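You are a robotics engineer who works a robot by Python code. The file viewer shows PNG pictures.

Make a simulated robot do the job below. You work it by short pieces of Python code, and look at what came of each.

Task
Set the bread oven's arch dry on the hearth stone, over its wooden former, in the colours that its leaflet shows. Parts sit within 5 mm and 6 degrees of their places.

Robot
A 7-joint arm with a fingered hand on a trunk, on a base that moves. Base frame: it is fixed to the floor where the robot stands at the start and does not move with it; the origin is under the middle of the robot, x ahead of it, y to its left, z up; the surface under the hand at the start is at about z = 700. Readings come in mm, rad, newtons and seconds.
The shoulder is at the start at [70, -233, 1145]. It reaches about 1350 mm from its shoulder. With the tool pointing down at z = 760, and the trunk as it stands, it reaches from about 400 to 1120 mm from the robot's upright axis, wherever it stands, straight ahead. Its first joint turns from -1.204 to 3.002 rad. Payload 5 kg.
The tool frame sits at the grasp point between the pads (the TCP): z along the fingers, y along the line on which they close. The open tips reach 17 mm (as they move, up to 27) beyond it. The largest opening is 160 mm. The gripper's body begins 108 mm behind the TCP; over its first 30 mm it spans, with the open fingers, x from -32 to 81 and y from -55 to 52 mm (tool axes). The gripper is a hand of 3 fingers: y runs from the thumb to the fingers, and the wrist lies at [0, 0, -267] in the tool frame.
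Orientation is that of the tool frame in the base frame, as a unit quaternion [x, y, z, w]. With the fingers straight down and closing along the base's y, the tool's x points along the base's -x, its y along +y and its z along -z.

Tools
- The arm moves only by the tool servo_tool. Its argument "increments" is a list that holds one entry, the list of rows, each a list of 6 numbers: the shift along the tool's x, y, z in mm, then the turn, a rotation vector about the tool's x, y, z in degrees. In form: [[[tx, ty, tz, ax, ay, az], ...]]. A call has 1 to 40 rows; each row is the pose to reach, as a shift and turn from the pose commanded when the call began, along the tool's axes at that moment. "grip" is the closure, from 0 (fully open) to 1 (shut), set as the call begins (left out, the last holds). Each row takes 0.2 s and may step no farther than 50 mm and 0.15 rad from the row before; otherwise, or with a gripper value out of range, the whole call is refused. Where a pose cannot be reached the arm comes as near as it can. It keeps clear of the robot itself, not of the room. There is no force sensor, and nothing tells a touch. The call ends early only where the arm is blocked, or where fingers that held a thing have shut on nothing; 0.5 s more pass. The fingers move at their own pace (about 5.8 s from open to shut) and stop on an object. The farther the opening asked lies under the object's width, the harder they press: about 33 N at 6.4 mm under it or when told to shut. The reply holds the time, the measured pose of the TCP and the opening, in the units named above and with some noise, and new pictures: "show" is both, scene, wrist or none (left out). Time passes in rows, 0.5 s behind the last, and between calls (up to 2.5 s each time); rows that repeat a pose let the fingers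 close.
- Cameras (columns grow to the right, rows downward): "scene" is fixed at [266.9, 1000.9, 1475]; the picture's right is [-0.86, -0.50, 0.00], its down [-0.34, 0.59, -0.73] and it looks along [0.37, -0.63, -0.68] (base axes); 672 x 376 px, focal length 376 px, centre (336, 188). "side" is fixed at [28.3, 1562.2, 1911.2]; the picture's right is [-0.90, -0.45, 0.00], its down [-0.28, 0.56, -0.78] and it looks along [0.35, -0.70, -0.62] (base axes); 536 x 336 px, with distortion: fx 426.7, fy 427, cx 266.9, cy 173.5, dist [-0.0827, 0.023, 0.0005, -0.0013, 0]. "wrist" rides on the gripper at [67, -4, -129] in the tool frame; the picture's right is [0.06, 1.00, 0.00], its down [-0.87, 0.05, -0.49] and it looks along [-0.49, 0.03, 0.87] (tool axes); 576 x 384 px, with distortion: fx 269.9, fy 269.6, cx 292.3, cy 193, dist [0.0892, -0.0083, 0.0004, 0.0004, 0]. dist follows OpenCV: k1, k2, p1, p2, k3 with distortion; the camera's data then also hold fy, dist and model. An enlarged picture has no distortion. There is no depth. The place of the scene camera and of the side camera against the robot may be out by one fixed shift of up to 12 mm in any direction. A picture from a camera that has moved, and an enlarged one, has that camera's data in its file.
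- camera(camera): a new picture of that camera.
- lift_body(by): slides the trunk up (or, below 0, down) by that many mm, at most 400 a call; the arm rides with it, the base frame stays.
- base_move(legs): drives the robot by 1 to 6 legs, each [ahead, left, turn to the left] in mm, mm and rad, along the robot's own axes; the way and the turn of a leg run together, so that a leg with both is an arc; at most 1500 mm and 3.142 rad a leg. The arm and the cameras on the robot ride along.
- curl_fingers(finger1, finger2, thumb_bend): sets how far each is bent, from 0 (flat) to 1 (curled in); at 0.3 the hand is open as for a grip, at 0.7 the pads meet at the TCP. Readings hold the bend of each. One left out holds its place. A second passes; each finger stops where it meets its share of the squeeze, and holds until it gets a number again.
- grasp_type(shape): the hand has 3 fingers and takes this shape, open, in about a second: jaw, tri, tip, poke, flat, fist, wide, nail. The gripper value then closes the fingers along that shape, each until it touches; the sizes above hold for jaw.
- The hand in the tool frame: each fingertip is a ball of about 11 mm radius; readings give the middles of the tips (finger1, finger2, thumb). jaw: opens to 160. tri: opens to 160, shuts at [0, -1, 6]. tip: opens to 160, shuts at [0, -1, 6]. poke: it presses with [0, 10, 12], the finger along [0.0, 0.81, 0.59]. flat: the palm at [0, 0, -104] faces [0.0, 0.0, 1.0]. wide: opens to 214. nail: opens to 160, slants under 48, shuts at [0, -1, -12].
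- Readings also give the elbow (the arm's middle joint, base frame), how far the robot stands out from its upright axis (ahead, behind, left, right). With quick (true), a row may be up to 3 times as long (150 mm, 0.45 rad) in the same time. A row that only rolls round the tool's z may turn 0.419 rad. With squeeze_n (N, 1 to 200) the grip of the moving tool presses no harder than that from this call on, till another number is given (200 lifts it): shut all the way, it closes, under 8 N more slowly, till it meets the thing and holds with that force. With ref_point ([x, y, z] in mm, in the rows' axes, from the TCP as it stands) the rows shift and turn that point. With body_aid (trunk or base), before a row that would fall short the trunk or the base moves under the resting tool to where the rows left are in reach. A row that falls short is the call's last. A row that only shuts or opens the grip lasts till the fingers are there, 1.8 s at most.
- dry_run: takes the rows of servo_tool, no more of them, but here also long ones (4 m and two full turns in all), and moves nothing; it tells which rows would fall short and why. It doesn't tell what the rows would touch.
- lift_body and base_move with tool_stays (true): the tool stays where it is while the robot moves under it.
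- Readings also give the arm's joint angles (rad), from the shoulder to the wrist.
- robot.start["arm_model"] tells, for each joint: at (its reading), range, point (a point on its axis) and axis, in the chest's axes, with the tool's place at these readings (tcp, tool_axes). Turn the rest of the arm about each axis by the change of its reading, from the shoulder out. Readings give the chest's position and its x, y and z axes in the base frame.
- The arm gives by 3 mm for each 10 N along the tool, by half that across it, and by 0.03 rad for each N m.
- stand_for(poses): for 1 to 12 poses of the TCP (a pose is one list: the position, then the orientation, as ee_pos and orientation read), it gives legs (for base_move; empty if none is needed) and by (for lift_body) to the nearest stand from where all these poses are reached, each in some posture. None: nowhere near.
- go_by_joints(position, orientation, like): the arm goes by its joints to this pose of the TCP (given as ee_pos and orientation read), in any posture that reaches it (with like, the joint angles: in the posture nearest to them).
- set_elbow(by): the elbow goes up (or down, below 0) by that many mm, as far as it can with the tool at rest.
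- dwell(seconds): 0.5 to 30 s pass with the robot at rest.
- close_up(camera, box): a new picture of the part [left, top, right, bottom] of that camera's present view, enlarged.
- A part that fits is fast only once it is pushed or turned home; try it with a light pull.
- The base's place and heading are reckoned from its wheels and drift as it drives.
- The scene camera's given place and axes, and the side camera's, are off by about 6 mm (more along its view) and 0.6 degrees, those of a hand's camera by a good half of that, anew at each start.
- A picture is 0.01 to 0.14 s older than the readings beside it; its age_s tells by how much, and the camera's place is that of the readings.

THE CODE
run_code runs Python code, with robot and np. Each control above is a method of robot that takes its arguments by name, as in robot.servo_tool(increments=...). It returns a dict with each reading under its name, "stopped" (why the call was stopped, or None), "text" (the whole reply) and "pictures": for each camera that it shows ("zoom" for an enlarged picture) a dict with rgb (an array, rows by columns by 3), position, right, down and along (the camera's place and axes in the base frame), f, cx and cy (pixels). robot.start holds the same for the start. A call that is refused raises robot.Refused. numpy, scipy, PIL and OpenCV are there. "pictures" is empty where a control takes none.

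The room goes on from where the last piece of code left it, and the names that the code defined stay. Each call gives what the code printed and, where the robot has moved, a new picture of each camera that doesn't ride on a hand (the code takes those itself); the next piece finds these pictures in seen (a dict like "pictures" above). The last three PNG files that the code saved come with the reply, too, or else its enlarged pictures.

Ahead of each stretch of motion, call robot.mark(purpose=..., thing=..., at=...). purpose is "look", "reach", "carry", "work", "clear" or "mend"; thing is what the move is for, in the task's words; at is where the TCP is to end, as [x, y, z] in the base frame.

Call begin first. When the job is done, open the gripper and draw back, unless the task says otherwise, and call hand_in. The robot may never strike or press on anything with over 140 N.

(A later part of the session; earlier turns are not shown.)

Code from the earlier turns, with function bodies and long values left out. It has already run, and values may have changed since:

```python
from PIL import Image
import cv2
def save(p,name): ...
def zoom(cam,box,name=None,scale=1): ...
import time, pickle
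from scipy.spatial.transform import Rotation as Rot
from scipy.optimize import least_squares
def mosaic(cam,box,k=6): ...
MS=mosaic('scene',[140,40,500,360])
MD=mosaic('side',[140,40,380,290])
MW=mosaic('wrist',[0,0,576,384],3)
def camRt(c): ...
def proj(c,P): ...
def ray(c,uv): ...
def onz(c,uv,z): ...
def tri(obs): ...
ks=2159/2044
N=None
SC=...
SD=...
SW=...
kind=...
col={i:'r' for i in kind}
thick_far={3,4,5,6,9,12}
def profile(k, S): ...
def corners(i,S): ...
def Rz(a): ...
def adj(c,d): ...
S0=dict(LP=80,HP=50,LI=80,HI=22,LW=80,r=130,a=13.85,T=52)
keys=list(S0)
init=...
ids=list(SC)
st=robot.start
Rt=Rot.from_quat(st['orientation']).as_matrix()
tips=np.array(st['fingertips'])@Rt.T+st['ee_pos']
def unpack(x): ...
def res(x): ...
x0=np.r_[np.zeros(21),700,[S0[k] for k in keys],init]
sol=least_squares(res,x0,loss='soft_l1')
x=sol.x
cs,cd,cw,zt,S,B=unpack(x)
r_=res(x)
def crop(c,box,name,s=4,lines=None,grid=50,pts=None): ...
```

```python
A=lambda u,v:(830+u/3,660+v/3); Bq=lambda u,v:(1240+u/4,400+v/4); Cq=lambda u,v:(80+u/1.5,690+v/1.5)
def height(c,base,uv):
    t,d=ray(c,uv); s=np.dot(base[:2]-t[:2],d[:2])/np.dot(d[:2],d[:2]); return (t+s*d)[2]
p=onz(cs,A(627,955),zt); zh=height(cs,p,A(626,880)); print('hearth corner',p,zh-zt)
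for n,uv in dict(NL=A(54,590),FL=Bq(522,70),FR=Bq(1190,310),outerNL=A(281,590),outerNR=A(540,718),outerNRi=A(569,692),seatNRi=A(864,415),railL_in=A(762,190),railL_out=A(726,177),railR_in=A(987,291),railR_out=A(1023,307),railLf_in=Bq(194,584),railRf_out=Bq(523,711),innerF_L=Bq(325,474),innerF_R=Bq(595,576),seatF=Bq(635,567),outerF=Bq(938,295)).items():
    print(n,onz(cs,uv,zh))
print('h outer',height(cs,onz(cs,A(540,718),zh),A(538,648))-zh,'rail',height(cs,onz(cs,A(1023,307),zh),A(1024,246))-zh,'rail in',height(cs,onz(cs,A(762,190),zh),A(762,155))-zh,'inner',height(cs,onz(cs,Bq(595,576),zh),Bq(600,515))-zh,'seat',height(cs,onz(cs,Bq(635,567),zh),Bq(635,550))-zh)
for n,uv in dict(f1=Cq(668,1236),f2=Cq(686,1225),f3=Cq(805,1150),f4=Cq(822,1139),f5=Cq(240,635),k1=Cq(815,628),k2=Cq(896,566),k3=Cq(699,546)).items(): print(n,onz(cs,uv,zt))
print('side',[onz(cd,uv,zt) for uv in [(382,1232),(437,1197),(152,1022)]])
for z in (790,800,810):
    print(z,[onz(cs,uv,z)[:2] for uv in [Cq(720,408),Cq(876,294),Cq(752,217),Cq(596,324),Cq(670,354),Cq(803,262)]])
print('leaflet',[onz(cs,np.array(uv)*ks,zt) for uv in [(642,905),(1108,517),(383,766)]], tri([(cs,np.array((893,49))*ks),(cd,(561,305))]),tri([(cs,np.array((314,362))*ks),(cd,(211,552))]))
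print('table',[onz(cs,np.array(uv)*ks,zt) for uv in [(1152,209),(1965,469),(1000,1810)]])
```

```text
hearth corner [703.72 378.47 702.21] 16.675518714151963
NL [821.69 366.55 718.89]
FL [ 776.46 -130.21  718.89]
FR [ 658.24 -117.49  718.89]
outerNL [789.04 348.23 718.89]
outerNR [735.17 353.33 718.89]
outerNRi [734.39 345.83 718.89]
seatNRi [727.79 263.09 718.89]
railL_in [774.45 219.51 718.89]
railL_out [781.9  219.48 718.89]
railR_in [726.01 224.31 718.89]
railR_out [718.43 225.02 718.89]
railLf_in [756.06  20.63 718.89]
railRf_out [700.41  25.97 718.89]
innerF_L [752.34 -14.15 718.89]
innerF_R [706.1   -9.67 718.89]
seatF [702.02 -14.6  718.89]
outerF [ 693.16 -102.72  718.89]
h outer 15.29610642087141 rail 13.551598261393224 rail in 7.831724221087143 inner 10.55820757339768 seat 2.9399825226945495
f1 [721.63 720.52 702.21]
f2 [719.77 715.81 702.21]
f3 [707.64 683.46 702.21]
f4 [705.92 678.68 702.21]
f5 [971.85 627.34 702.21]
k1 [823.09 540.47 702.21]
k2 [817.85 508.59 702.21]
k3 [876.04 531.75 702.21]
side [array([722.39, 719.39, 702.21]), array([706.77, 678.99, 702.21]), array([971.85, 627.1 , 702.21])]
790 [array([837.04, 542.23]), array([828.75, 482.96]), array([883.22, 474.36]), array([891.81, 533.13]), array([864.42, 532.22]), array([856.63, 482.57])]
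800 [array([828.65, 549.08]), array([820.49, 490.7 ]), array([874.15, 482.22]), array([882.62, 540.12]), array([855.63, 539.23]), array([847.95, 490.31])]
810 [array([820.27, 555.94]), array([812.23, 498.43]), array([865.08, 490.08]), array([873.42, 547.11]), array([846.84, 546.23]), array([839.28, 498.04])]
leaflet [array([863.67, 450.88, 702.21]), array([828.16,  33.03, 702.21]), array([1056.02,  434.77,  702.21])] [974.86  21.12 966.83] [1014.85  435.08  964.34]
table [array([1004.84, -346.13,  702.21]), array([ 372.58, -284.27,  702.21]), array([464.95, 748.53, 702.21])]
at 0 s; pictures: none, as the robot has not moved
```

```python
lib=r'''
import numpy as np, cv2
from scipy.ndimage import map_coordinates, gaussian_filter1d
def prism(rings,cap=True,soft=()):
    # rings: list of equal-length vertex loops; returns V, faces
    n=len(rings[0]); V=np.concatenate(rings); F=[]
    for k in range(len(rings)-1):
        for j in range(n): F.append([k*n+j,k*n+(j+1)%n,(k+1)*n+(j+1)%n,(k+1)*n+j])
    F.append(list(range(n))); F.append([(len(rings)-1)*n+j for j in range(n)])
    E=[]
    for k in (0,len(rings)-1):
        for j in range(n): E.append((k*n+j,k*n+(j+1)%n))
    for k in range(len(rings)-1):
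        for j in range(n):
            if j not in soft: E.append((k*n+j,(k+1)*n+j))
    return V,E,F
def join(parts):
    V=[];E=[];F=[];o=0
    for v,e,f in parts:
        V.append(v);E+=[(a+o,b+o) for a,b in e];F+=[[a+o for a in q] for q in f];o+=len(v)
    return np.concatenate(V),E,F
def ringv(p,v): p=np.asarray(p,float); return np.c_[p[:,0],np.full(len(p),v),p[:,1]]
def ringu(p,u): p=np.asarray(p,float); return np.c_[np.full(len(p),u),p[:,0],p[:,1]]
def shape(k,S):
    T=S['T']/2; h=S['h']
    if k in 'PIW':
        p,n=profile(k,S)
        if k=='W':
            d=p[3]-p[0]; d=d/np.linalg.norm(d); q=p+h*d
        else: q=p+h*n
        if k=='I': T=S['TI']/2
        return prism([ringv(p,-T),ringv(q,0),ringv(p,T)])
    if k=='K':
        a,b,H=S['Ka']/2,S['Kb']/2,S['KH']; T=S['TK']/2
        p=np.array([[-a,0],[a,0],[b,H],[-b,H]]); q=p+h*np.array([[1,0],[-1,0],[-1,0],[1,0]])
        return prism([ringv(p,-T),ringv(q,0),ringv(p,T)])
    if k=='F':
        r,Hs,T=S['Fr'],S['FH'],S['FT']/2
        an=np.linspace(0,np.pi,14); p=np.r_[[[-r,0],[r,0]],np.c_[r*np.cos(an),Hs+r*np.sin(an)]]
        return prism([ringv(p,-T),ringv(p,T)],soft=range(16))
    if k=='H':
        L,W,H=S['HL']/2,S['HW']/2,S['HH']; P=[]
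        p=[[-L,0],[L,0],[L,H],[-L,H]]; v,e,f=prism([ringv(p,-W),ringv(p,W)])
        e=[(a,b) for a,b in e if v[a,2]>1 and v[b,2]>1]; P.append((v,e,f))
        for s in (1,-1):
            p=np.array([[S['Ri'],0],[S['Ro'],0],[S['Ro'],S['Rh']],[S['Rt'],S['Rh']],[S['Ri'],S['Rc']]])*[s,1]+[0,H]
            v,e,f=prism([ringu(p,-S['RL']/2),ringu(p,S['RL']/2)],soft=(3,)); P.append((v,e,f))
            p=np.array([[S['Oi'],0],[S['Oo'],0],[S['Oo'],S['Oh']],[S['Ot'],S['Oh']],[S['Oi'],S['Oc']]])*[s,1]+[0,H]
            P.append(prism([ringv(p,-S['OW']/2),ringv(p,S['OW']/2)],soft=(3,0)))
            p=np.array([[S['Ii'],0],[S['Io'],0],[S['Io'],S['Ih']],[S['Ii'],S['Ic']]])*[s,1]+[0,H]
            P.append(prism([ringv(p,-S['IW']/2),ringv(p,S['IW']/2)]))
            p=np.array([[S['Si'],0],[S['Oi'],0],[S['Oi'],S['Sh']],[S['Si'],S['Sh']]])*[s,1]+[0,H]; q=p+np.array([[0,0],[0,0],[0,h],[0,h]])
            P.append(prism([ringv(p,-S['OW']/2),ringv(q,0),ringv(p,S['OW']/2)]))
        return join(P)
def wverts(o,S): return shape(o['k'],S)[0]@o['R'].T+o['t']
def tris_of(objs,S):
    T=[]
    for o in objs:
        V,E,F=shape(o['k'],S); V=V@o['R'].T+o['t']
        for f in F:
            for j in range(1,len(f)-1): T.append(V[[f[0],f[j],f[j+1]]])
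    return np.array(T)
def visible(P,eye,T,eps=0.6):
    e1=T[:,1]-T[:,0]; e2=T[:,2]-T[:,0]; s=eye-T[:,0]; q=np.cross(s,e1); nn=np.cross(e2,e1); m=np.cross(e2,s); tq=(e2*q).sum(1)
    D=P-eye; L=np.linalg.norm(D,axis=1); D=D/L[:,None]
    a=D@nn.T; a[np.abs(a)<1e-9]=1e-9
    u=(D@m.T)/a; v=(D@q.T)/a; t=tq[None]/a
    return ~((u>1e-6)&(v>1e-6)&(u+v<1-1e-6)&(t>1)&(t<L[:,None]-eps)).any(1)
def samples(c,o,S,T,step=6,margin=3):
    V,E,F=shape(o['k'],S); V=V@o['R'].T+o['t']; R,eye=camRt(c); ok=((V-eye)@R[2])>15; q=proj(c,V); out=[]
    for a,b in E:
        if not(ok[a] and ok[b]): continue
        L=np.linalg.norm(q[a]-q[b])
        if L<2*margin+2: continue
        for t in np.linspace(margin/L,1-margin/L,int(min(40,max(2,L/step)))): out.append((a,b,t))
    if not out: return np.zeros((0,3))
    out=np.array(out); P=spts(V,out); uv=proj(c,P); H,W=c['rgb'].shape[:2]
    m=(uv[:,0]>10)&(uv[:,1]>10)&(uv[:,0]<W-10)&(uv[:,1]<H-10)
    out=out[m];P=P[m];uv=uv[m]
    if len(out)==0: return out
    m=visible(P,eye,T)
    if c.get('mask') is not None: m&=~c['mask'][uv[:,1].astype(int),uv[:,0].astype(int)]
    return out[m]
def spts(V,s): return V[s[:,0].astype(int)]*(1-s[:,2:3])+V[s[:,1].astype(int)]*s[:,2:3]
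def measure(c,o,S,T,rng=4,step=6,thr=4):
    s=samples(c,o,S,T,step)
    if len(s)==0: return s,np.zeros((0,2)),np.zeros((0,2)),np.zeros(0)
    V=wverts(o,S); uv=proj(c,spts(V,s)); s2=s.copy(); s2[:,2]+=1e-3; d=proj(c,spts(V,s2))-uv; d/=np.linalg.norm(d,axis=1)[:,None]; n=np.c_[-d[:,1],d[:,0]]
    ks=np.arange(-rng-2,rng+2.01,0.5); al=np.array([-2,-1,0,1,2.])
    G=uv[:,None,None]+n[:,None,None]*ks[None,:,None,None]+d[:,None,None]*al[None,None,:,None]
    pr=np.stack([map_coordinates(c['rgb'][...,j],[G[...,1],G[...,0]],order=1,output=np.float32,mode='nearest').mean(2) for j in range(3)],-1)
    g=np.linalg.norm(gaussian_filter1d(pr,1.6,axis=1,order=1)*2,axis=2)
    pk=np.zeros_like(g); pk[:,4:-4]=np.where((g[:,4:-4]>=g[:,3:-5])&(g[:,4:-4]>g[:,5:-3]),g[:,4:-4],0)
    j=(np.sqrt(pk)*np.exp(-0.5*(ks/(rng*0.9))**2)).argmax(1); I=np.arange(len(s)); j=np.clip(j,1,len(ks)-2)
    a,b,cc=g[I,j-1],g[I,j],g[I,j+1]; off=ks[j]+0.5*np.clip(0.5*(a-cc)/np.minimum(a-2*b+cc,-1e-6),-1,1)
    m=pk[I,j]>thr
    return s[m],(uv+n*off[:,None])[m],n[m],np.clip(b[m]/15,0.3,1)
def wire(c,objs,S,allobjs=None):
    T=tris_of(allobjs or objs,S); out=[]
    for o in objs:
        s=samples(c,o,S,T,step=4,margin=0.5)
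        if len(s): out.append(proj(c,spts(wverts(o,S),s)))
    return np.concatenate(out) if out else np.zeros((0,2))
'''
exec(lib)
S={k:float(v) for k,v in S.items()}
S.update(h=4.5,TI=S['T'],TK=53.5,Ka=32,Kb=59,KH=112,Fr=133.5,FH=115.8,FT=44.5,HL=499,HW=119,HH=17,Ri=24.3,Ro=32,Rh=13.5,Rt=28.5,Rc=7.8,RL=200,Oi=222,Oo=229,Oh=15.3,Ot=225,Oc=10,OW=54,Ii=134.5,Io=138.5,Ih=10.5,Ic=7,IW=46.5,Si=139.5,Sh=3)
W={i:dict(k=kind[i],c=col[i],R=Rz(b[2]),t=np.array([b[0],b[1],zt])) for i,b in zip(ids,B)}
W['H']=dict(k='H',R=Rz(np.radians(84.8)),t=np.array([741.2,122.6,zt]))
f1=np.array([721.6,720.5]);f4=np.array([705.9,678.7]);f5=np.array([971.85,627.3])
W['F']=dict(k='F',R=Rz(np.arctan2(*(f5-f1)[::-1])),t=np.r_[(f4+f5)/2,zt])
W['K']=dict(k='K',R=Rz(np.radians(81)),t=np.array([847,520.2,zt]))
def show(c,box,name,s=2,objs=None):
    if box is None: box=[0,0,c['rgb'].shape[1],c['rgb'].shape[0]]
    im=crop(c,box,None,s,grid=100)
    for p in wire(c,objs or list(W.values()),S,list(W.values()) if objs is None else objs):
        q=(p-box[:2])*s; cv2.circle(im,tuple(np.round(q*16).astype(int)),14,(0,255,0),-1,cv2.LINE_AA,4)
    Image.fromarray(im).save(name)
show(cs,[830,400,1560,990],'a.png',2); show(cs,[80,690,720,1540],'b.png',1.5); show(cw,None,'c.png',0.9)
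```

```text
at 0 s; pictures: a.png, b.png, c.png
```

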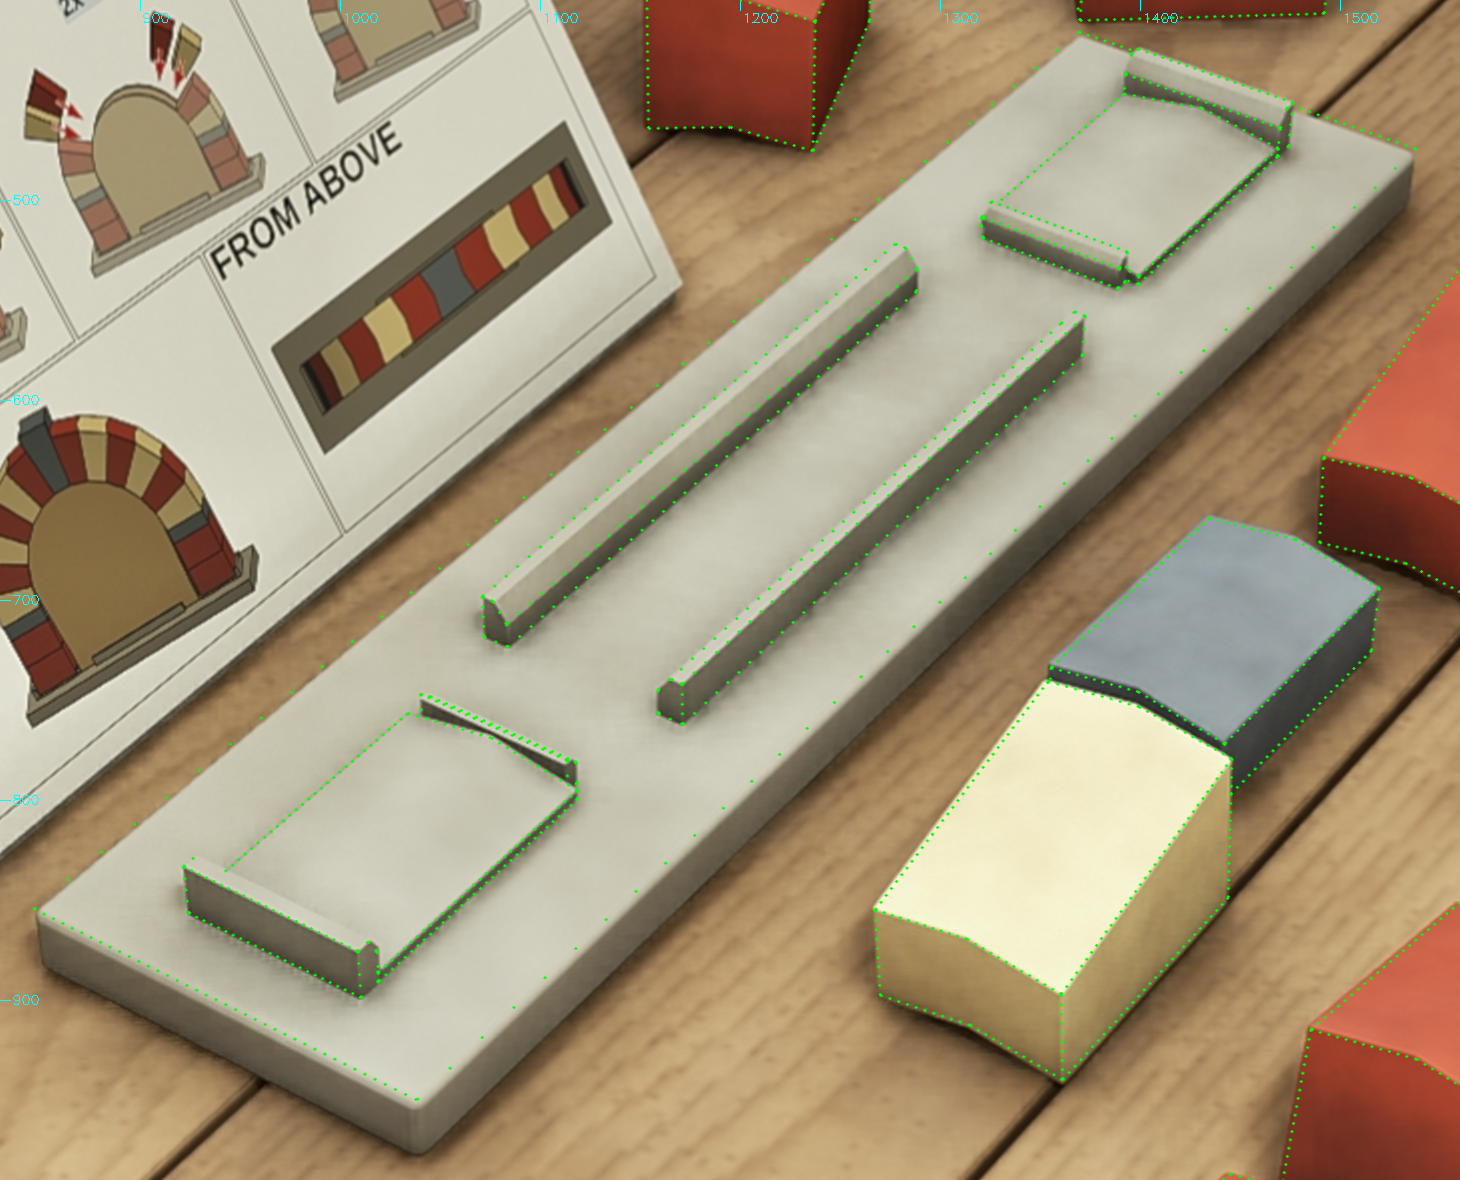

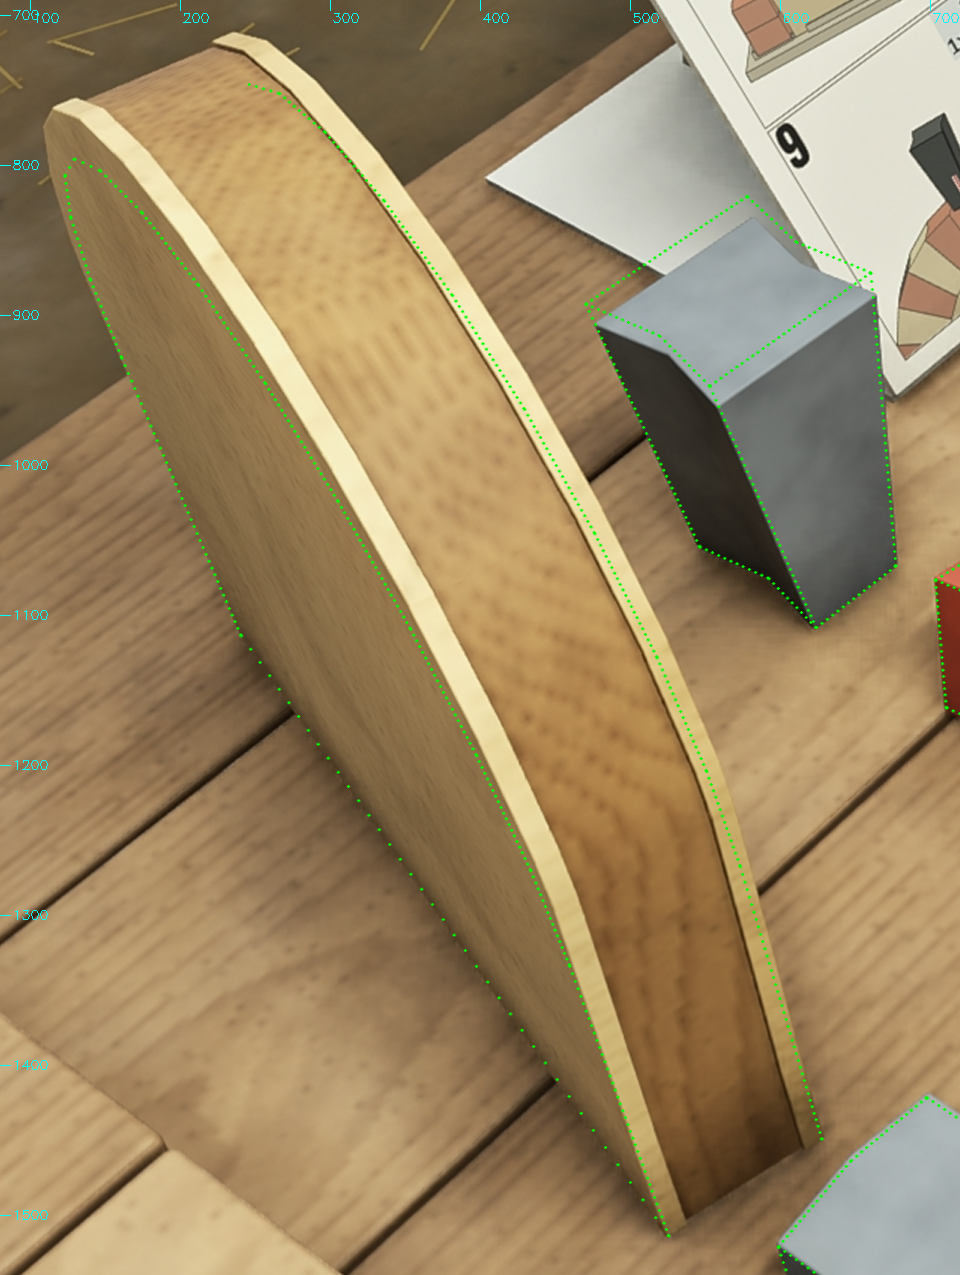

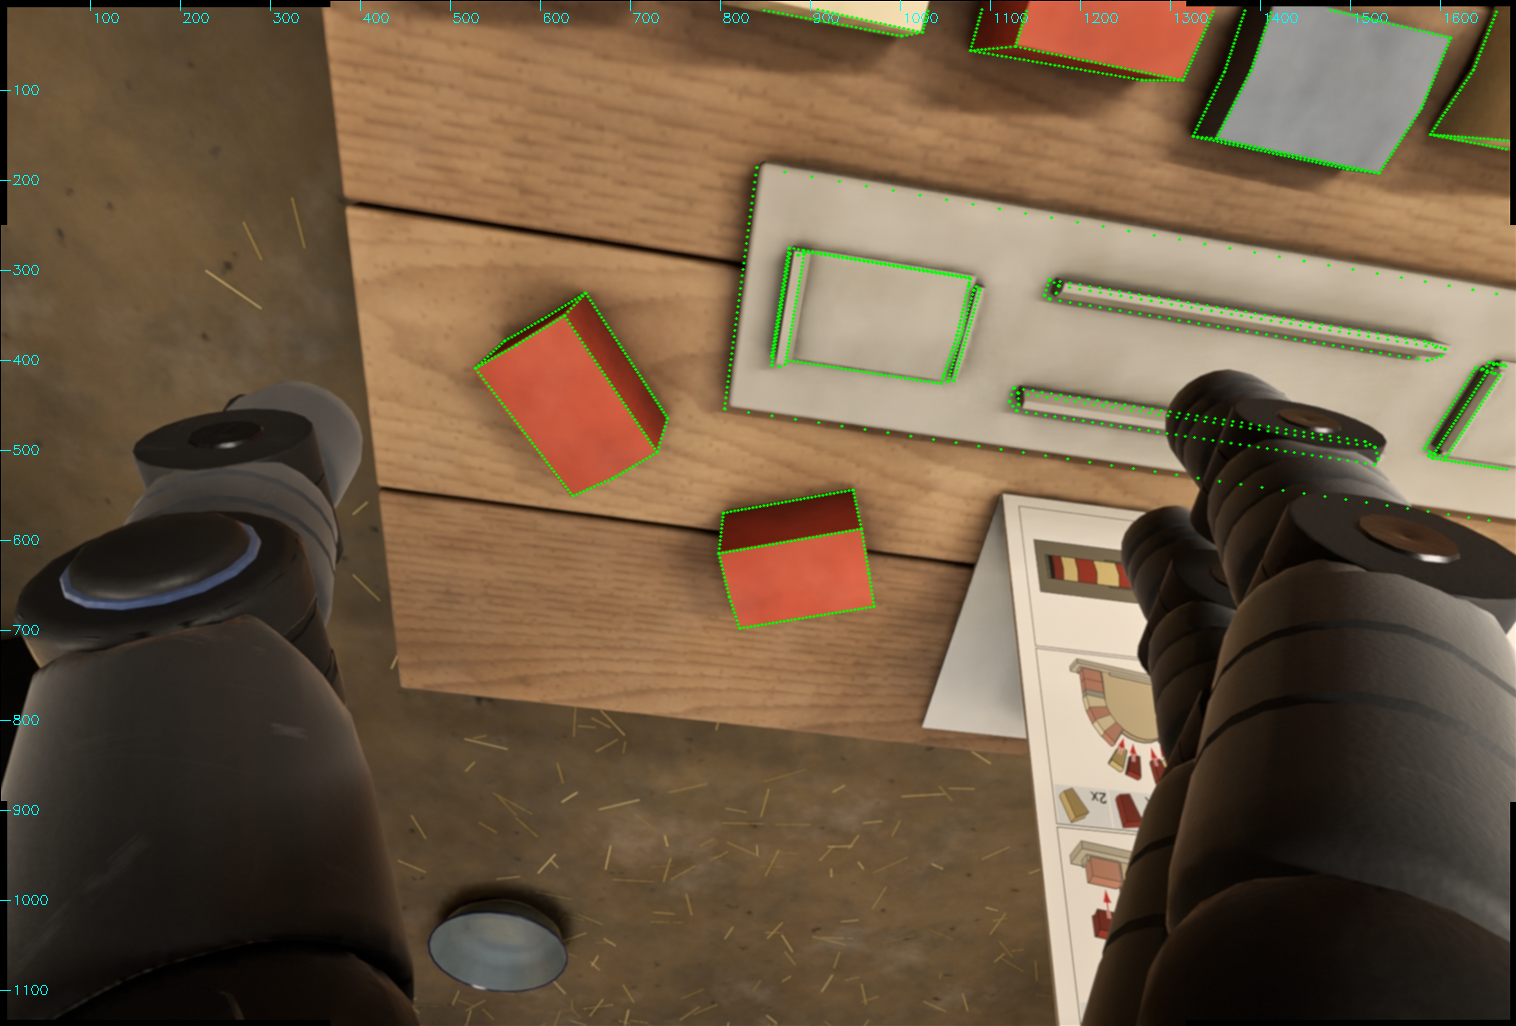

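```python
m=np.zeros(MW['rgb'].shape[:2],np.uint8)
cv2.fillPoly(m,[np.array([(0,600),(140,440),(330,405),(420,470),(400,750),(480,1140),(0,1140)]),np.array([(1280,470),(1310,410),(1390,395),(1560,470),(1685,590),(1685,1140),(1170,1140),(1225,590)])],1)
MW['mask']=m>0
S['KH']=103; S['FH']=129
def move_o(o,d):
    q=dict(o); q['R']=Rot.from_rotvec(np.radians(d[3:6])).as_matrix()@o['R']; q['t']=o['t']+d[:3]; return q
def planar(d): return np.array([d[0],d[1],0,0,0,d[2]])
def fit_one(i,cams,skeys,rngs=(6,3,2),S_=None,verbose=True):
    o=W[i]; S1=dict(S_ or S)
    for rng in rngs:
        T=np.concatenate([tris_of([W[j] for j in W if j!=i],S),tris_of([o],S1)])
        M=[measure(c,o,S1,T,rng) for c in cams]
        def f(x):
            S2=dict(S1); S2.update({k:S1[k]+v for k,v in zip(skeys,x[3:])}); V=wverts(move_o(o,planar(x)),S2)
            return np.concatenate([((proj(c,spts(V,s))-uv)*n).sum(1)*w for c,(s,uv,n,w) in zip(cams,M) if len(s)]+[x*0.05])
        s=least_squares(f,np.zeros(3+len(skeys)),loss='cauchy',f_scale=0.7); x=s.x
        o=move_o(o,planar(x)); S1.update({k:S1[k]+v for k,v in zip(skeys,x[3:])})
    if verbose: print(i,o['k'],o['t'],np.degrees(np.arctan2(o['R'][1,0],o['R'][0,0])).round(2),{k:round(float(S1[k]),2) for k in skeys},'n',len(s.fun),'mad',np.median(np.abs(s.fun)).round(2))
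    return o,S1
cw['mask']=MW['mask']
for i in W:
    k=W[i]['k']
    sk={'P':['LP','HP','T','h'],'I':['LI','HI','TI','h'],'W':['LW','r','a','T','h'],'K':['Ka','Kb','KH','TK','h'],'F':['Fr','FH','FT'],'H':['HL','HW']}[k]
    o,S1=fit_one(i,[cs,cd,cw],sk,rngs=(6,4,3,2))
    if k in 'FK': W[i]=o; S.update({q:S1[q] for q in sk if q!='h'})
show(cs,[80,690,720,1540],'b.png',1.5); show(cd,[80,730,480,1260],'a.png',2.2)
```

```text
1 P [866.87 -85.07 702.21] -75.21 {'LP': 79.73, 'HP': 45.35, 'T': 54.0, 'h': 6.0} n 302 mad 0.46
2 P [ 773.15 -207.57  702.21] -147.54 {'LP': 80.2, 'HP': 45.79, 'T': 53.92, 'h': 3.22} n 347 mad 0.25
3 W [ 562.16 -202.18  702.21] -95.14 {'LW': 78.91, 'r': 138.0, 'a': 14.54, 'T': 53.49, 'h': 5.42} n 165 mad 0.37
4 W [573.83 -95.35 702.21] -95.04 {'LW': 81.02, 'r': 139.93, 'a': 13.18, 'T': 53.99, 'h': 5.88} n 225 mad 0.25
5 W [583.8   14.23 702.21] -95.08 {'LW': 80.61, 'r': 134.2, 'a': 13.62, 'T': 53.44, 'h': 3.63} n 314 mad 0.29
6 W [459.06 -84.19 702.21] -94.84 {'LW': 81.14, 'r': 142.98, 'a': 13.07, 'T': 53.69, 'h': 5.19} n 187 mad 0.34
7 P [486.21  34.47 702.21] -121.09 {'LP': 79.15, 'HP': 46.83, 'T': 53.76, 'h': 5.1} n 230 mad 0.31
8 I [612.68 125.42 702.21] -96.87 {'LI': 79.49, 'HI': 21.76, 'TI': 53.64, 'h': 4.39} n 299 mad 0.31
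9 W [603.78 236.93 702.21] -95.42 {'LW': 81.34, 'r': 136.76, 'a': 13.57, 'T': 53.82, 'h': 3.2} n 287 mad 0.35
10 W [489.62 254.09 702.21] 85.15 {'LW': 80.61, 'r': 132.62, 'a': 13.98, 'T': 53.7, 'h': 4.97} n 223 mad 0.36
11 W [499.7  365.32 702.21] 84.79 {'LW': 79.84, 'r': 138.24, 'a': 13.6, 'T': 53.61, 'h': 5.21} n 230 mad 0.25
12 W [509.3  471.59 702.21] -95.09 {'LW': 80.24, 'r': 139.04, 'a': 13.5, 'T': 53.57, 'h': 5.17} n 282 mad 0.18
13 W [624.28 466.2  702.21] 84.53 {'LW': 79.81, 'r': 142.29, 'a': 13.47, 'T': 53.53, 'h': 5.1} n 265 mad 0.27
14 W [634.52 577.37 702.21] 84.64 {'LW': 80.22, 'r': 137.81, 'a': 13.7, 'T': 53.76, 'h': 5.23} n 292 mad 0.24
15 W [519.83 587.68 702.21] 84.76 {'LW': 80.5, 'r': 134.13, 'a': 13.86, 'T': 53.69, 'h': 4.88} n 297 mad 0.25
16 W [738.9  509.69 702.21] 84.44 {'LW': 79.79, 'r': 141.85, 'a': 13.54, 'T': 53.78, 'h': 5.19} n 272 mad 0.2
17 I [641.24 694.97 702.21] -5.85 {'LI': 79.66, 'HI': 22.85, 'TI': 53.52, 'h': 4.75} n 290 mad 0.17
18 P [529.77 704.32 702.21] -10.07 {'LP': 79.54, 'HP': 46.59, 'T': 53.66, 'h': 4.62} n 333 mad 0.25
H H [740.91 124.74 702.21] 84.7 {'HL': 500.25, 'HW': 116.85} n 1485 mad 0.43
F F [837.62 655.96 702.21] -20.47 {'Fr': 138.53, 'FH': 127.55, 'FT': 40.0} n 532 mad 0.2
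K K [846.83 520.03 702.21] 80.61 {'Ka': 33.57, 'Kb': 58.38, 'KH': 103.88, 'TK': 53.9, 'h': 4.73} n 252 mad 0.27
at 0 s; pictures: b.png, a.png
```

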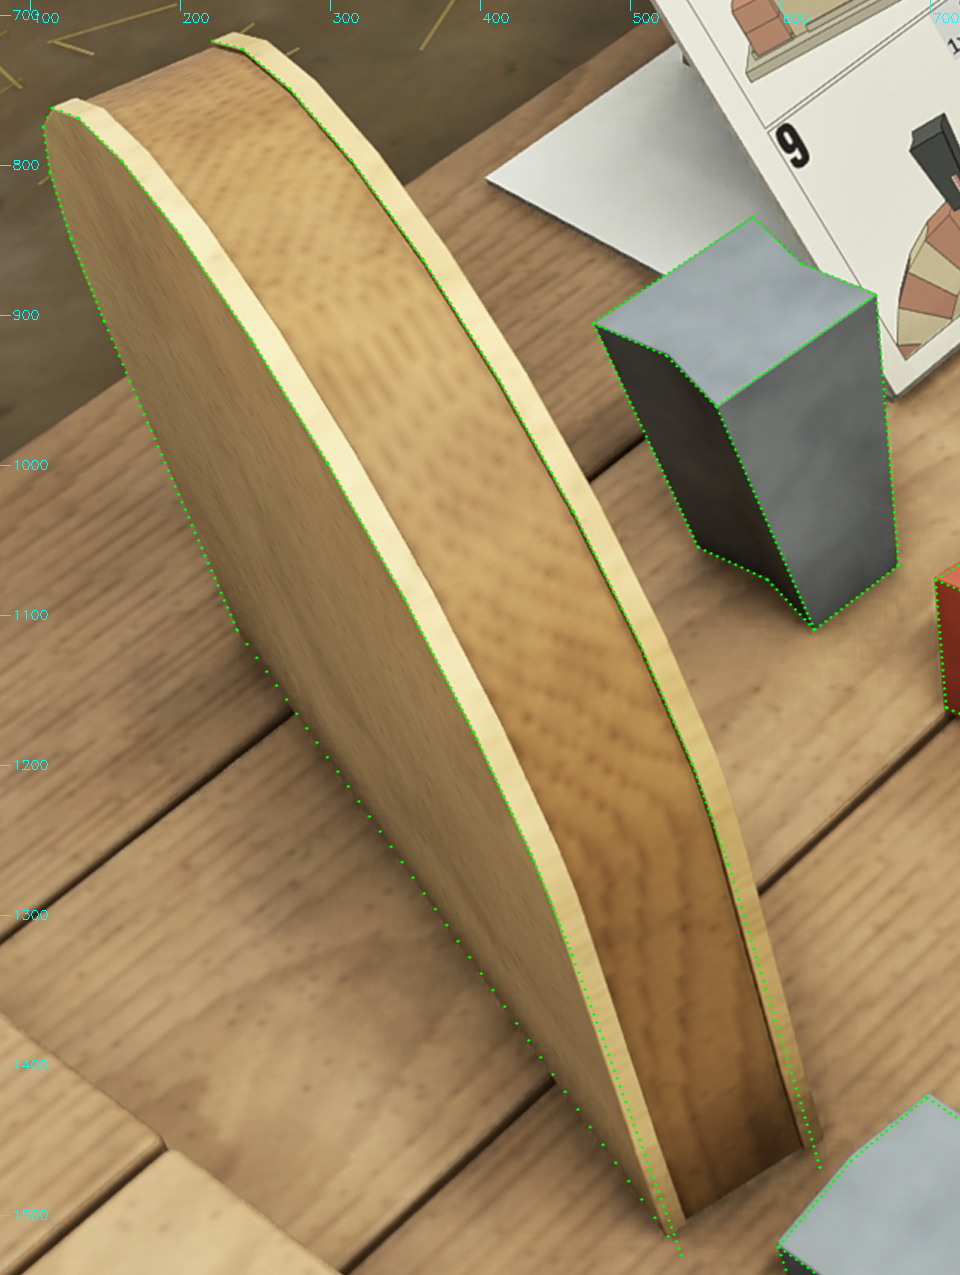

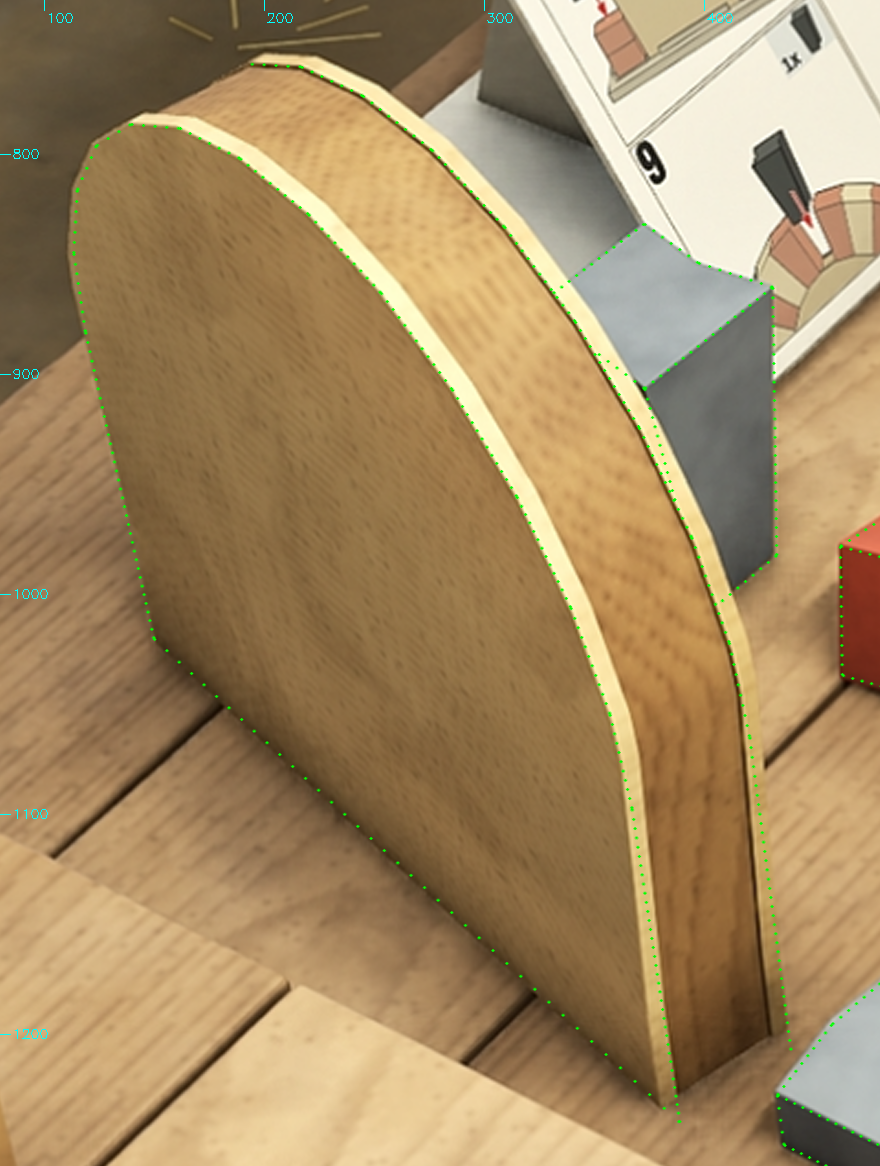

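```python
_shape=shape
def shape(k,S):
    if k=='F':
        r,Hs,T=S['Fr'],S['FH'],S['FT']/2
        an=np.linspace(0,np.pi,14); p=np.r_[[[-S['Fb'],0],[S['Fb'],0]],np.c_[r*np.cos(an),Hs+S['Fv']*np.sin(an)]]
        q=np.r_[[[-S['Fb']+1,0],[S['Fb']-1,0]],np.c_[(r-1)*np.cos(an),Hs+(S['Fv']-1)*np.sin(an)]]
        v,e,f=prism([ringv(q,-T+1),ringv(q,T-1)])
        return join([prism([ringv(p,-T),ringv(p,-T+S['Fp'])],soft=range(16)),prism([ringv(p,T-S['Fp']),ringv(p,T)],soft=range(16)),(v,[],f)])
    if k in 'PIW':
        T=S['T']/2; p,n=profile(k,S)
        d=p[3]-p[0]; d=d/np.linalg.norm(d); q=p+np.array([S['hb'],S['hb'],S['h'],S['h']])[:,None]*d
        return prism([ringv(p,-T),ringv(q,0),ringv(p,T)])
    return _shape(k,S)
S.update(Fb=133.5,Fv=S['Fr'],Fp=5,FT=45,T=53.7,h=5,hb=5,r=138,a=13.6,HP=46.3,HI=22.3,LP=79.7,LI=79.7,HW=120)
W['F']['t']=W['F']['t']-W['F']['R'][:,1]*2.5
views=[dict(c=MS,g='scene'),dict(c=MD,g='side'),dict(c=MW,g='w0')]
CC={'scene':x[0:6]+np.r_[x[18:21],0,0,0],'side':x[6:12]+np.r_[x[18:21],0,0,0],'w0':x[12:18].copy()}
PR={'scene':np.array([7,7,7,.4,.4,.4]),'side':np.array([7,7,7,.4,.4,.4]),'w0':np.array([2,2,2,.2,.2,.2])}
def joint(rngs,skeys):
    global zt
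    oid=list(W); gs=list(CC)
    for rng in rngs:
        T=tris_of(W.values(),S)
        M={(a,i):measure(adj(v['c'],CC[v['g']]),W[i],S,T,rng) for a,v in enumerate(views) for i in oid}
        n0=6*len(gs); n1=n0+1+len(skeys)
        def f(x):
            cams=[adj(v['c'],CC[v['g']]+x[6*gs.index(v['g']):][:6]) for v in views]
            S2=dict(S); S2.update({k:S[k]+v for k,v in zip(skeys,x[n0+1:n1])}); r=[]; sh={k:shape(k,S2)[0] for k in 'PIWKFH'}
            for j,i in enumerate(oid):
                d=x[n1+3*j:][:3]; V=sh[W[i]['k']]@(Rz(np.radians(d[2]))@W[i]['R']).T+W[i]['t']+[d[0],d[1],x[n0]]
                for a,c in enumerate(cams):
                    s,uv,n,w=M[a,i]
                    if len(s): r.append(((proj(c,spts(V,s))-uv)*n).sum(1)*w)
            for j,g in enumerate(gs): r.append((CC[g]+x[6*j:6*j+6])/PR[g]*0.3)
            r.append(x[n0+1:]*0.1)
            return np.concatenate(r)
        s=least_squares(f,np.zeros(n1+3*len(oid)),loss='cauchy',f_scale=0.6,max_nfev=12); x=s.x
        for j,g in enumerate(gs): CC[g]=CC[g]+x[6*j:6*j+6]
        zt+=x[n0]; S.update({k:S[k]+v for k,v in zip(skeys,x[n0+1:n1])})
        for j,i in enumerate(oid): W[i]=move_o(W[i],planar(x[n1+3*j:][:3])+[0,0,x[n0],0,0,0])
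        print(rng,len(s.fun),np.median(np.abs(s.fun)),zt)
t0=time.time()
joint((4,3,2),[k for k in S if k!='TI']); print(time.time()-t0)
print(CC); print({k:round(float(v),2) for k,v in S.items()})
cs=adj(MS,CC['scene']);cd=adj(MD,CC['side']);cw=adj(MW,CC['w0'])
show(cs,[80,690,720,1540],'b.png',1.5); show(cs,[780,1000,1460,1620],'a.png',2)
```

```text
4 7812 0.17939619082411667 701.1122863526045
3 7772 0.1690759100019339 700.665986661024
2 7691 0.16207383732549852 700.7570487565177
21.270334243774414
{'scene': array([ 4.6 ,  5.  , -7.63,  0.09,  0.17, -0.61]), 'side': array([ 1.67,  2.92, -9.13,  0.1 , -0.09, -0.1 ]), 'w0': array([ 4.97, -0.49,  1.08,  0.17, -0.09,  0.14])}
{'LP': 79.66, 'HP': 47.05, 'LI': 79.56, 'HI': 23.19, 'LW': 80.41, 'r': 138.97, 'a': 13.7, 'T': 53.69, 'h': 5.1, 'TI': 52.73, 'TK': 53.71, 'Ka': 33.31, 'Kb': 58.76, 'KH': 104.36, 'Fr': 137.74, 'FH': 131.78, 'FT': 45.87, 'HL': 499.25, 'HW': 121.83, 'HH': 18.99, 'Ri': 23.86, 'Ro': 31.87, 'Rh': 13.93, 'Rt': 27.52, 'Rc': 7.99, 'RL': 199.42, 'Oi': 223.26, 'Oo': 229.0, 'Oh': 16.19, 'Ot': 222.78, 'Oc': 10.17, 'OW': 53.24, 'Ii': 134.86, 'Io': 138.05, 'Ih': 8.78, 'Ic': 6.76, 'IW': 47.16, 'Si': 139.05, 'Sh': 3.37, 'Fb': 131.49, 'Fv': 132.47, 'Fp': 5.8, 'hb': 5.32}
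at 0 s; pictures: b.png, a.png
```

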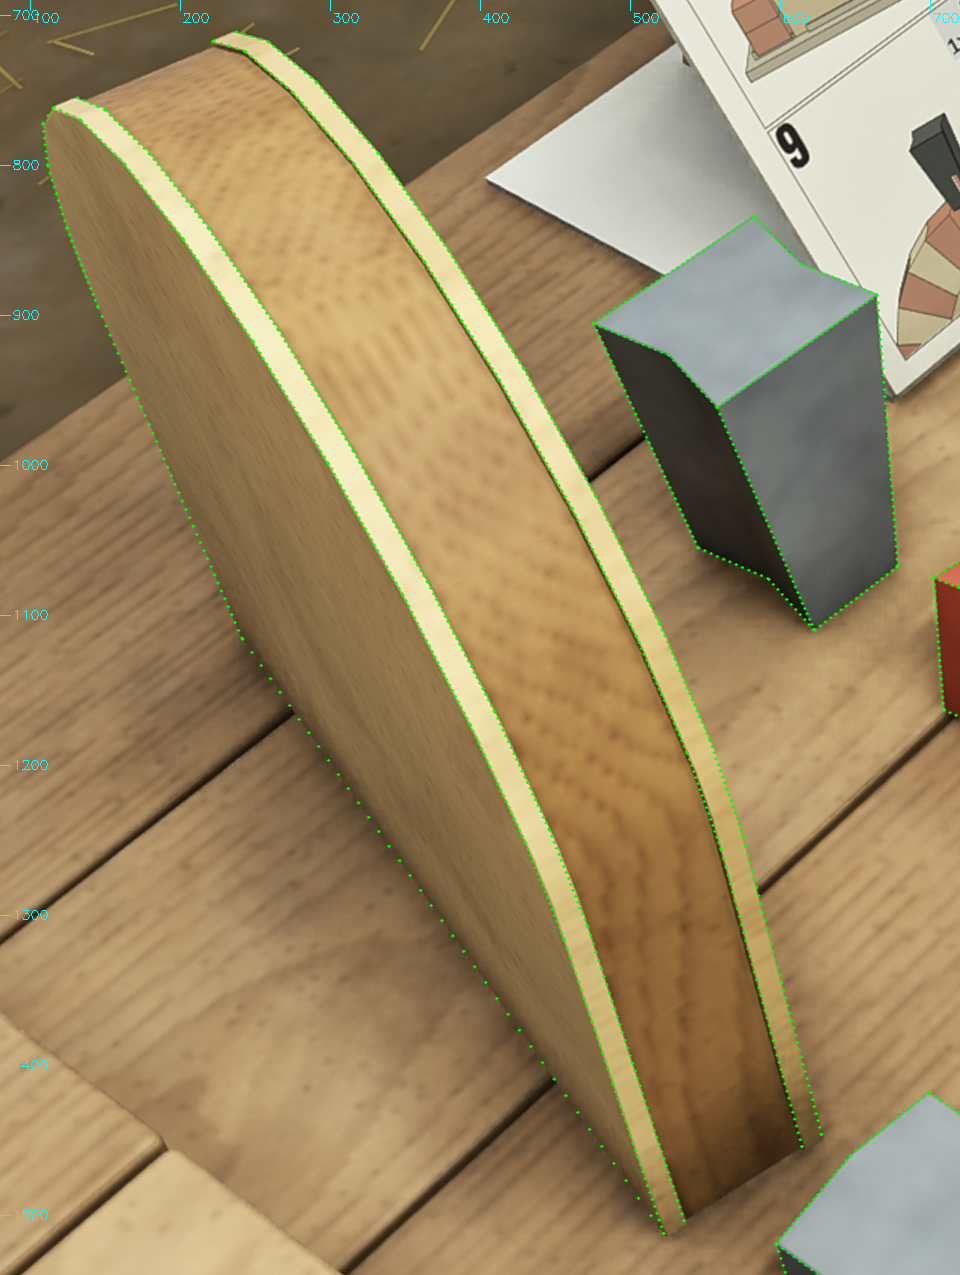

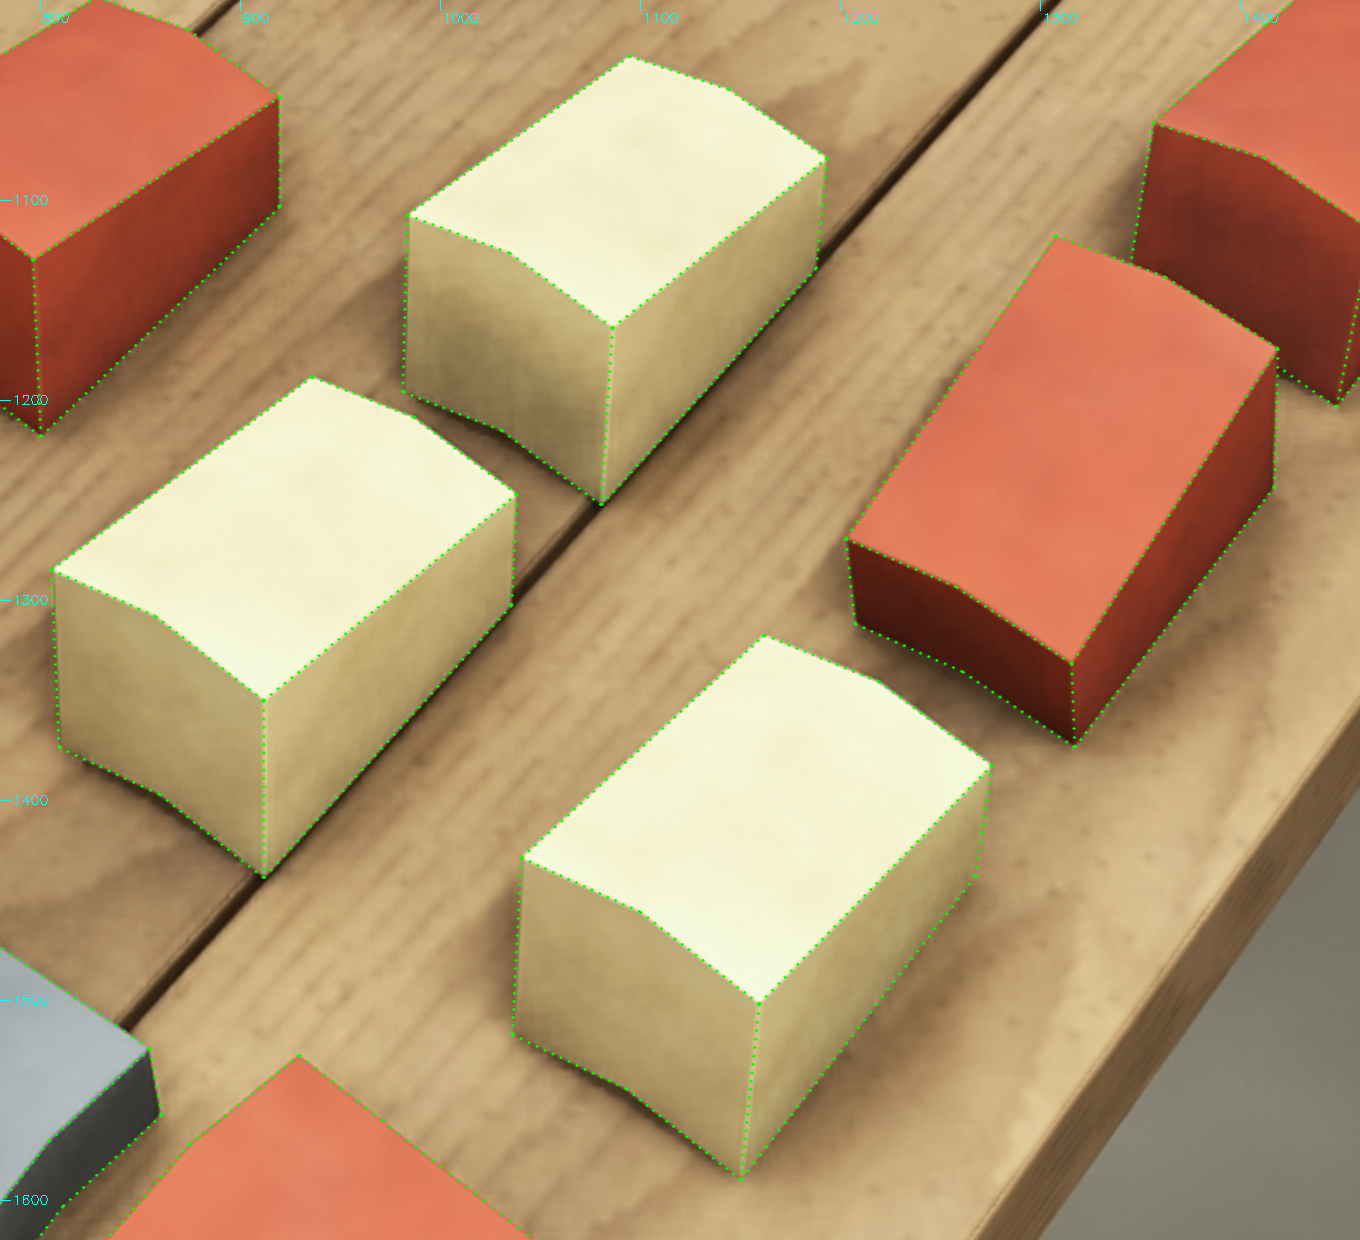

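```python
def rectify(c,o,ex,ey,w,h,s):
    X,Y=np.meshgrid(np.arange(int(w*s))/s,np.arange(int(h*s))/s)
    q=proj(c,o+X[...,None]*ex+Y[...,None]*ey).astype(np.float32)
    return cv2.remap(c['rgb'],q[...,0],q[...,1],cv2.INTER_CUBIC)
F=W['F']; ex=-F['R'][:,0]; o=F['t']+F['R'][:,1]*S['FT']/2-ex*160+[0,0,280]
ims=[]
for c in (cd,cs):
    im=rectify(c,o,ex,np.array([0,0,-1.]),320,290,3)
    an=np.linspace(0,np.pi,14)
    for a in an: cv2.circle(im,(int((160+139*np.cos(a))*3),int((280-120.6-139*np.sin(a))*3)),2,(0,255,0),-1)
    for a in an: cv2.circle(im,(int((160+139*np.cos(a))*3),int((280-125.7-139*np.sin(a))*3)),2,(255,0,0),-1)
    ims.append(im)
Image.fromarray(np.hstack(ims)).save('a.png')
src=np.float32([[314,362],[893,49],[1108,515],[642,903]])*ks
Hm=cv2.getPerspectiveTransform(src.astype(np.float32),np.float32([[0,0],[1680,0],[1680,1188],[0,1188]]))
Image.fromarray(cv2.warpPerspective(MS['rgb'],Hm,(1680,1188),flags=cv2.INTER_CUBIC)).save('b.png')
for i in W: print(i,W[i]['t'],np.degrees(np.arctan2(W[i]['R'][1,0],W[i]['R'][0,0])).round(2))
```

```text
1 [866.47 -84.48 700.76] -75.09
2 [ 773.19 -207.16  700.76] -147.42
3 [ 563.96 -209.44  700.76] -94.75
4 [573.81 -97.88 700.76] -94.96
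5 [583.53  13.92 700.76] -94.85
6 [459.09 -87.83 700.76] -94.83
7 [486.2   31.12 700.76] -120.78
8 [612.33 125.74 700.76] -96.72
9 [603.16 237.03 700.76] -95.11
10 [488.95 252.23 700.76] 85.18
11 [498.79 363.82 700.76] 85.02
12 [508.15 470.34 700.76] -94.91
13 [623.23 465.42 700.76] 84.84
14 [633.04 577.03 700.76] 84.82
15 [518.38 587.06 700.76] 84.89
16 [737.51 509.55 700.76] 84.76
17 [639.27 694.87 700.76] -5.64
18 [528.01 703.83 700.76] -9.87
H [739.12 124.98 700.76] 84.98
F [836.34 653.55 700.76] -20.36
K [844.89 521.01 700.76] 80.86
at 0 s; pictures: a.png, b.png
```

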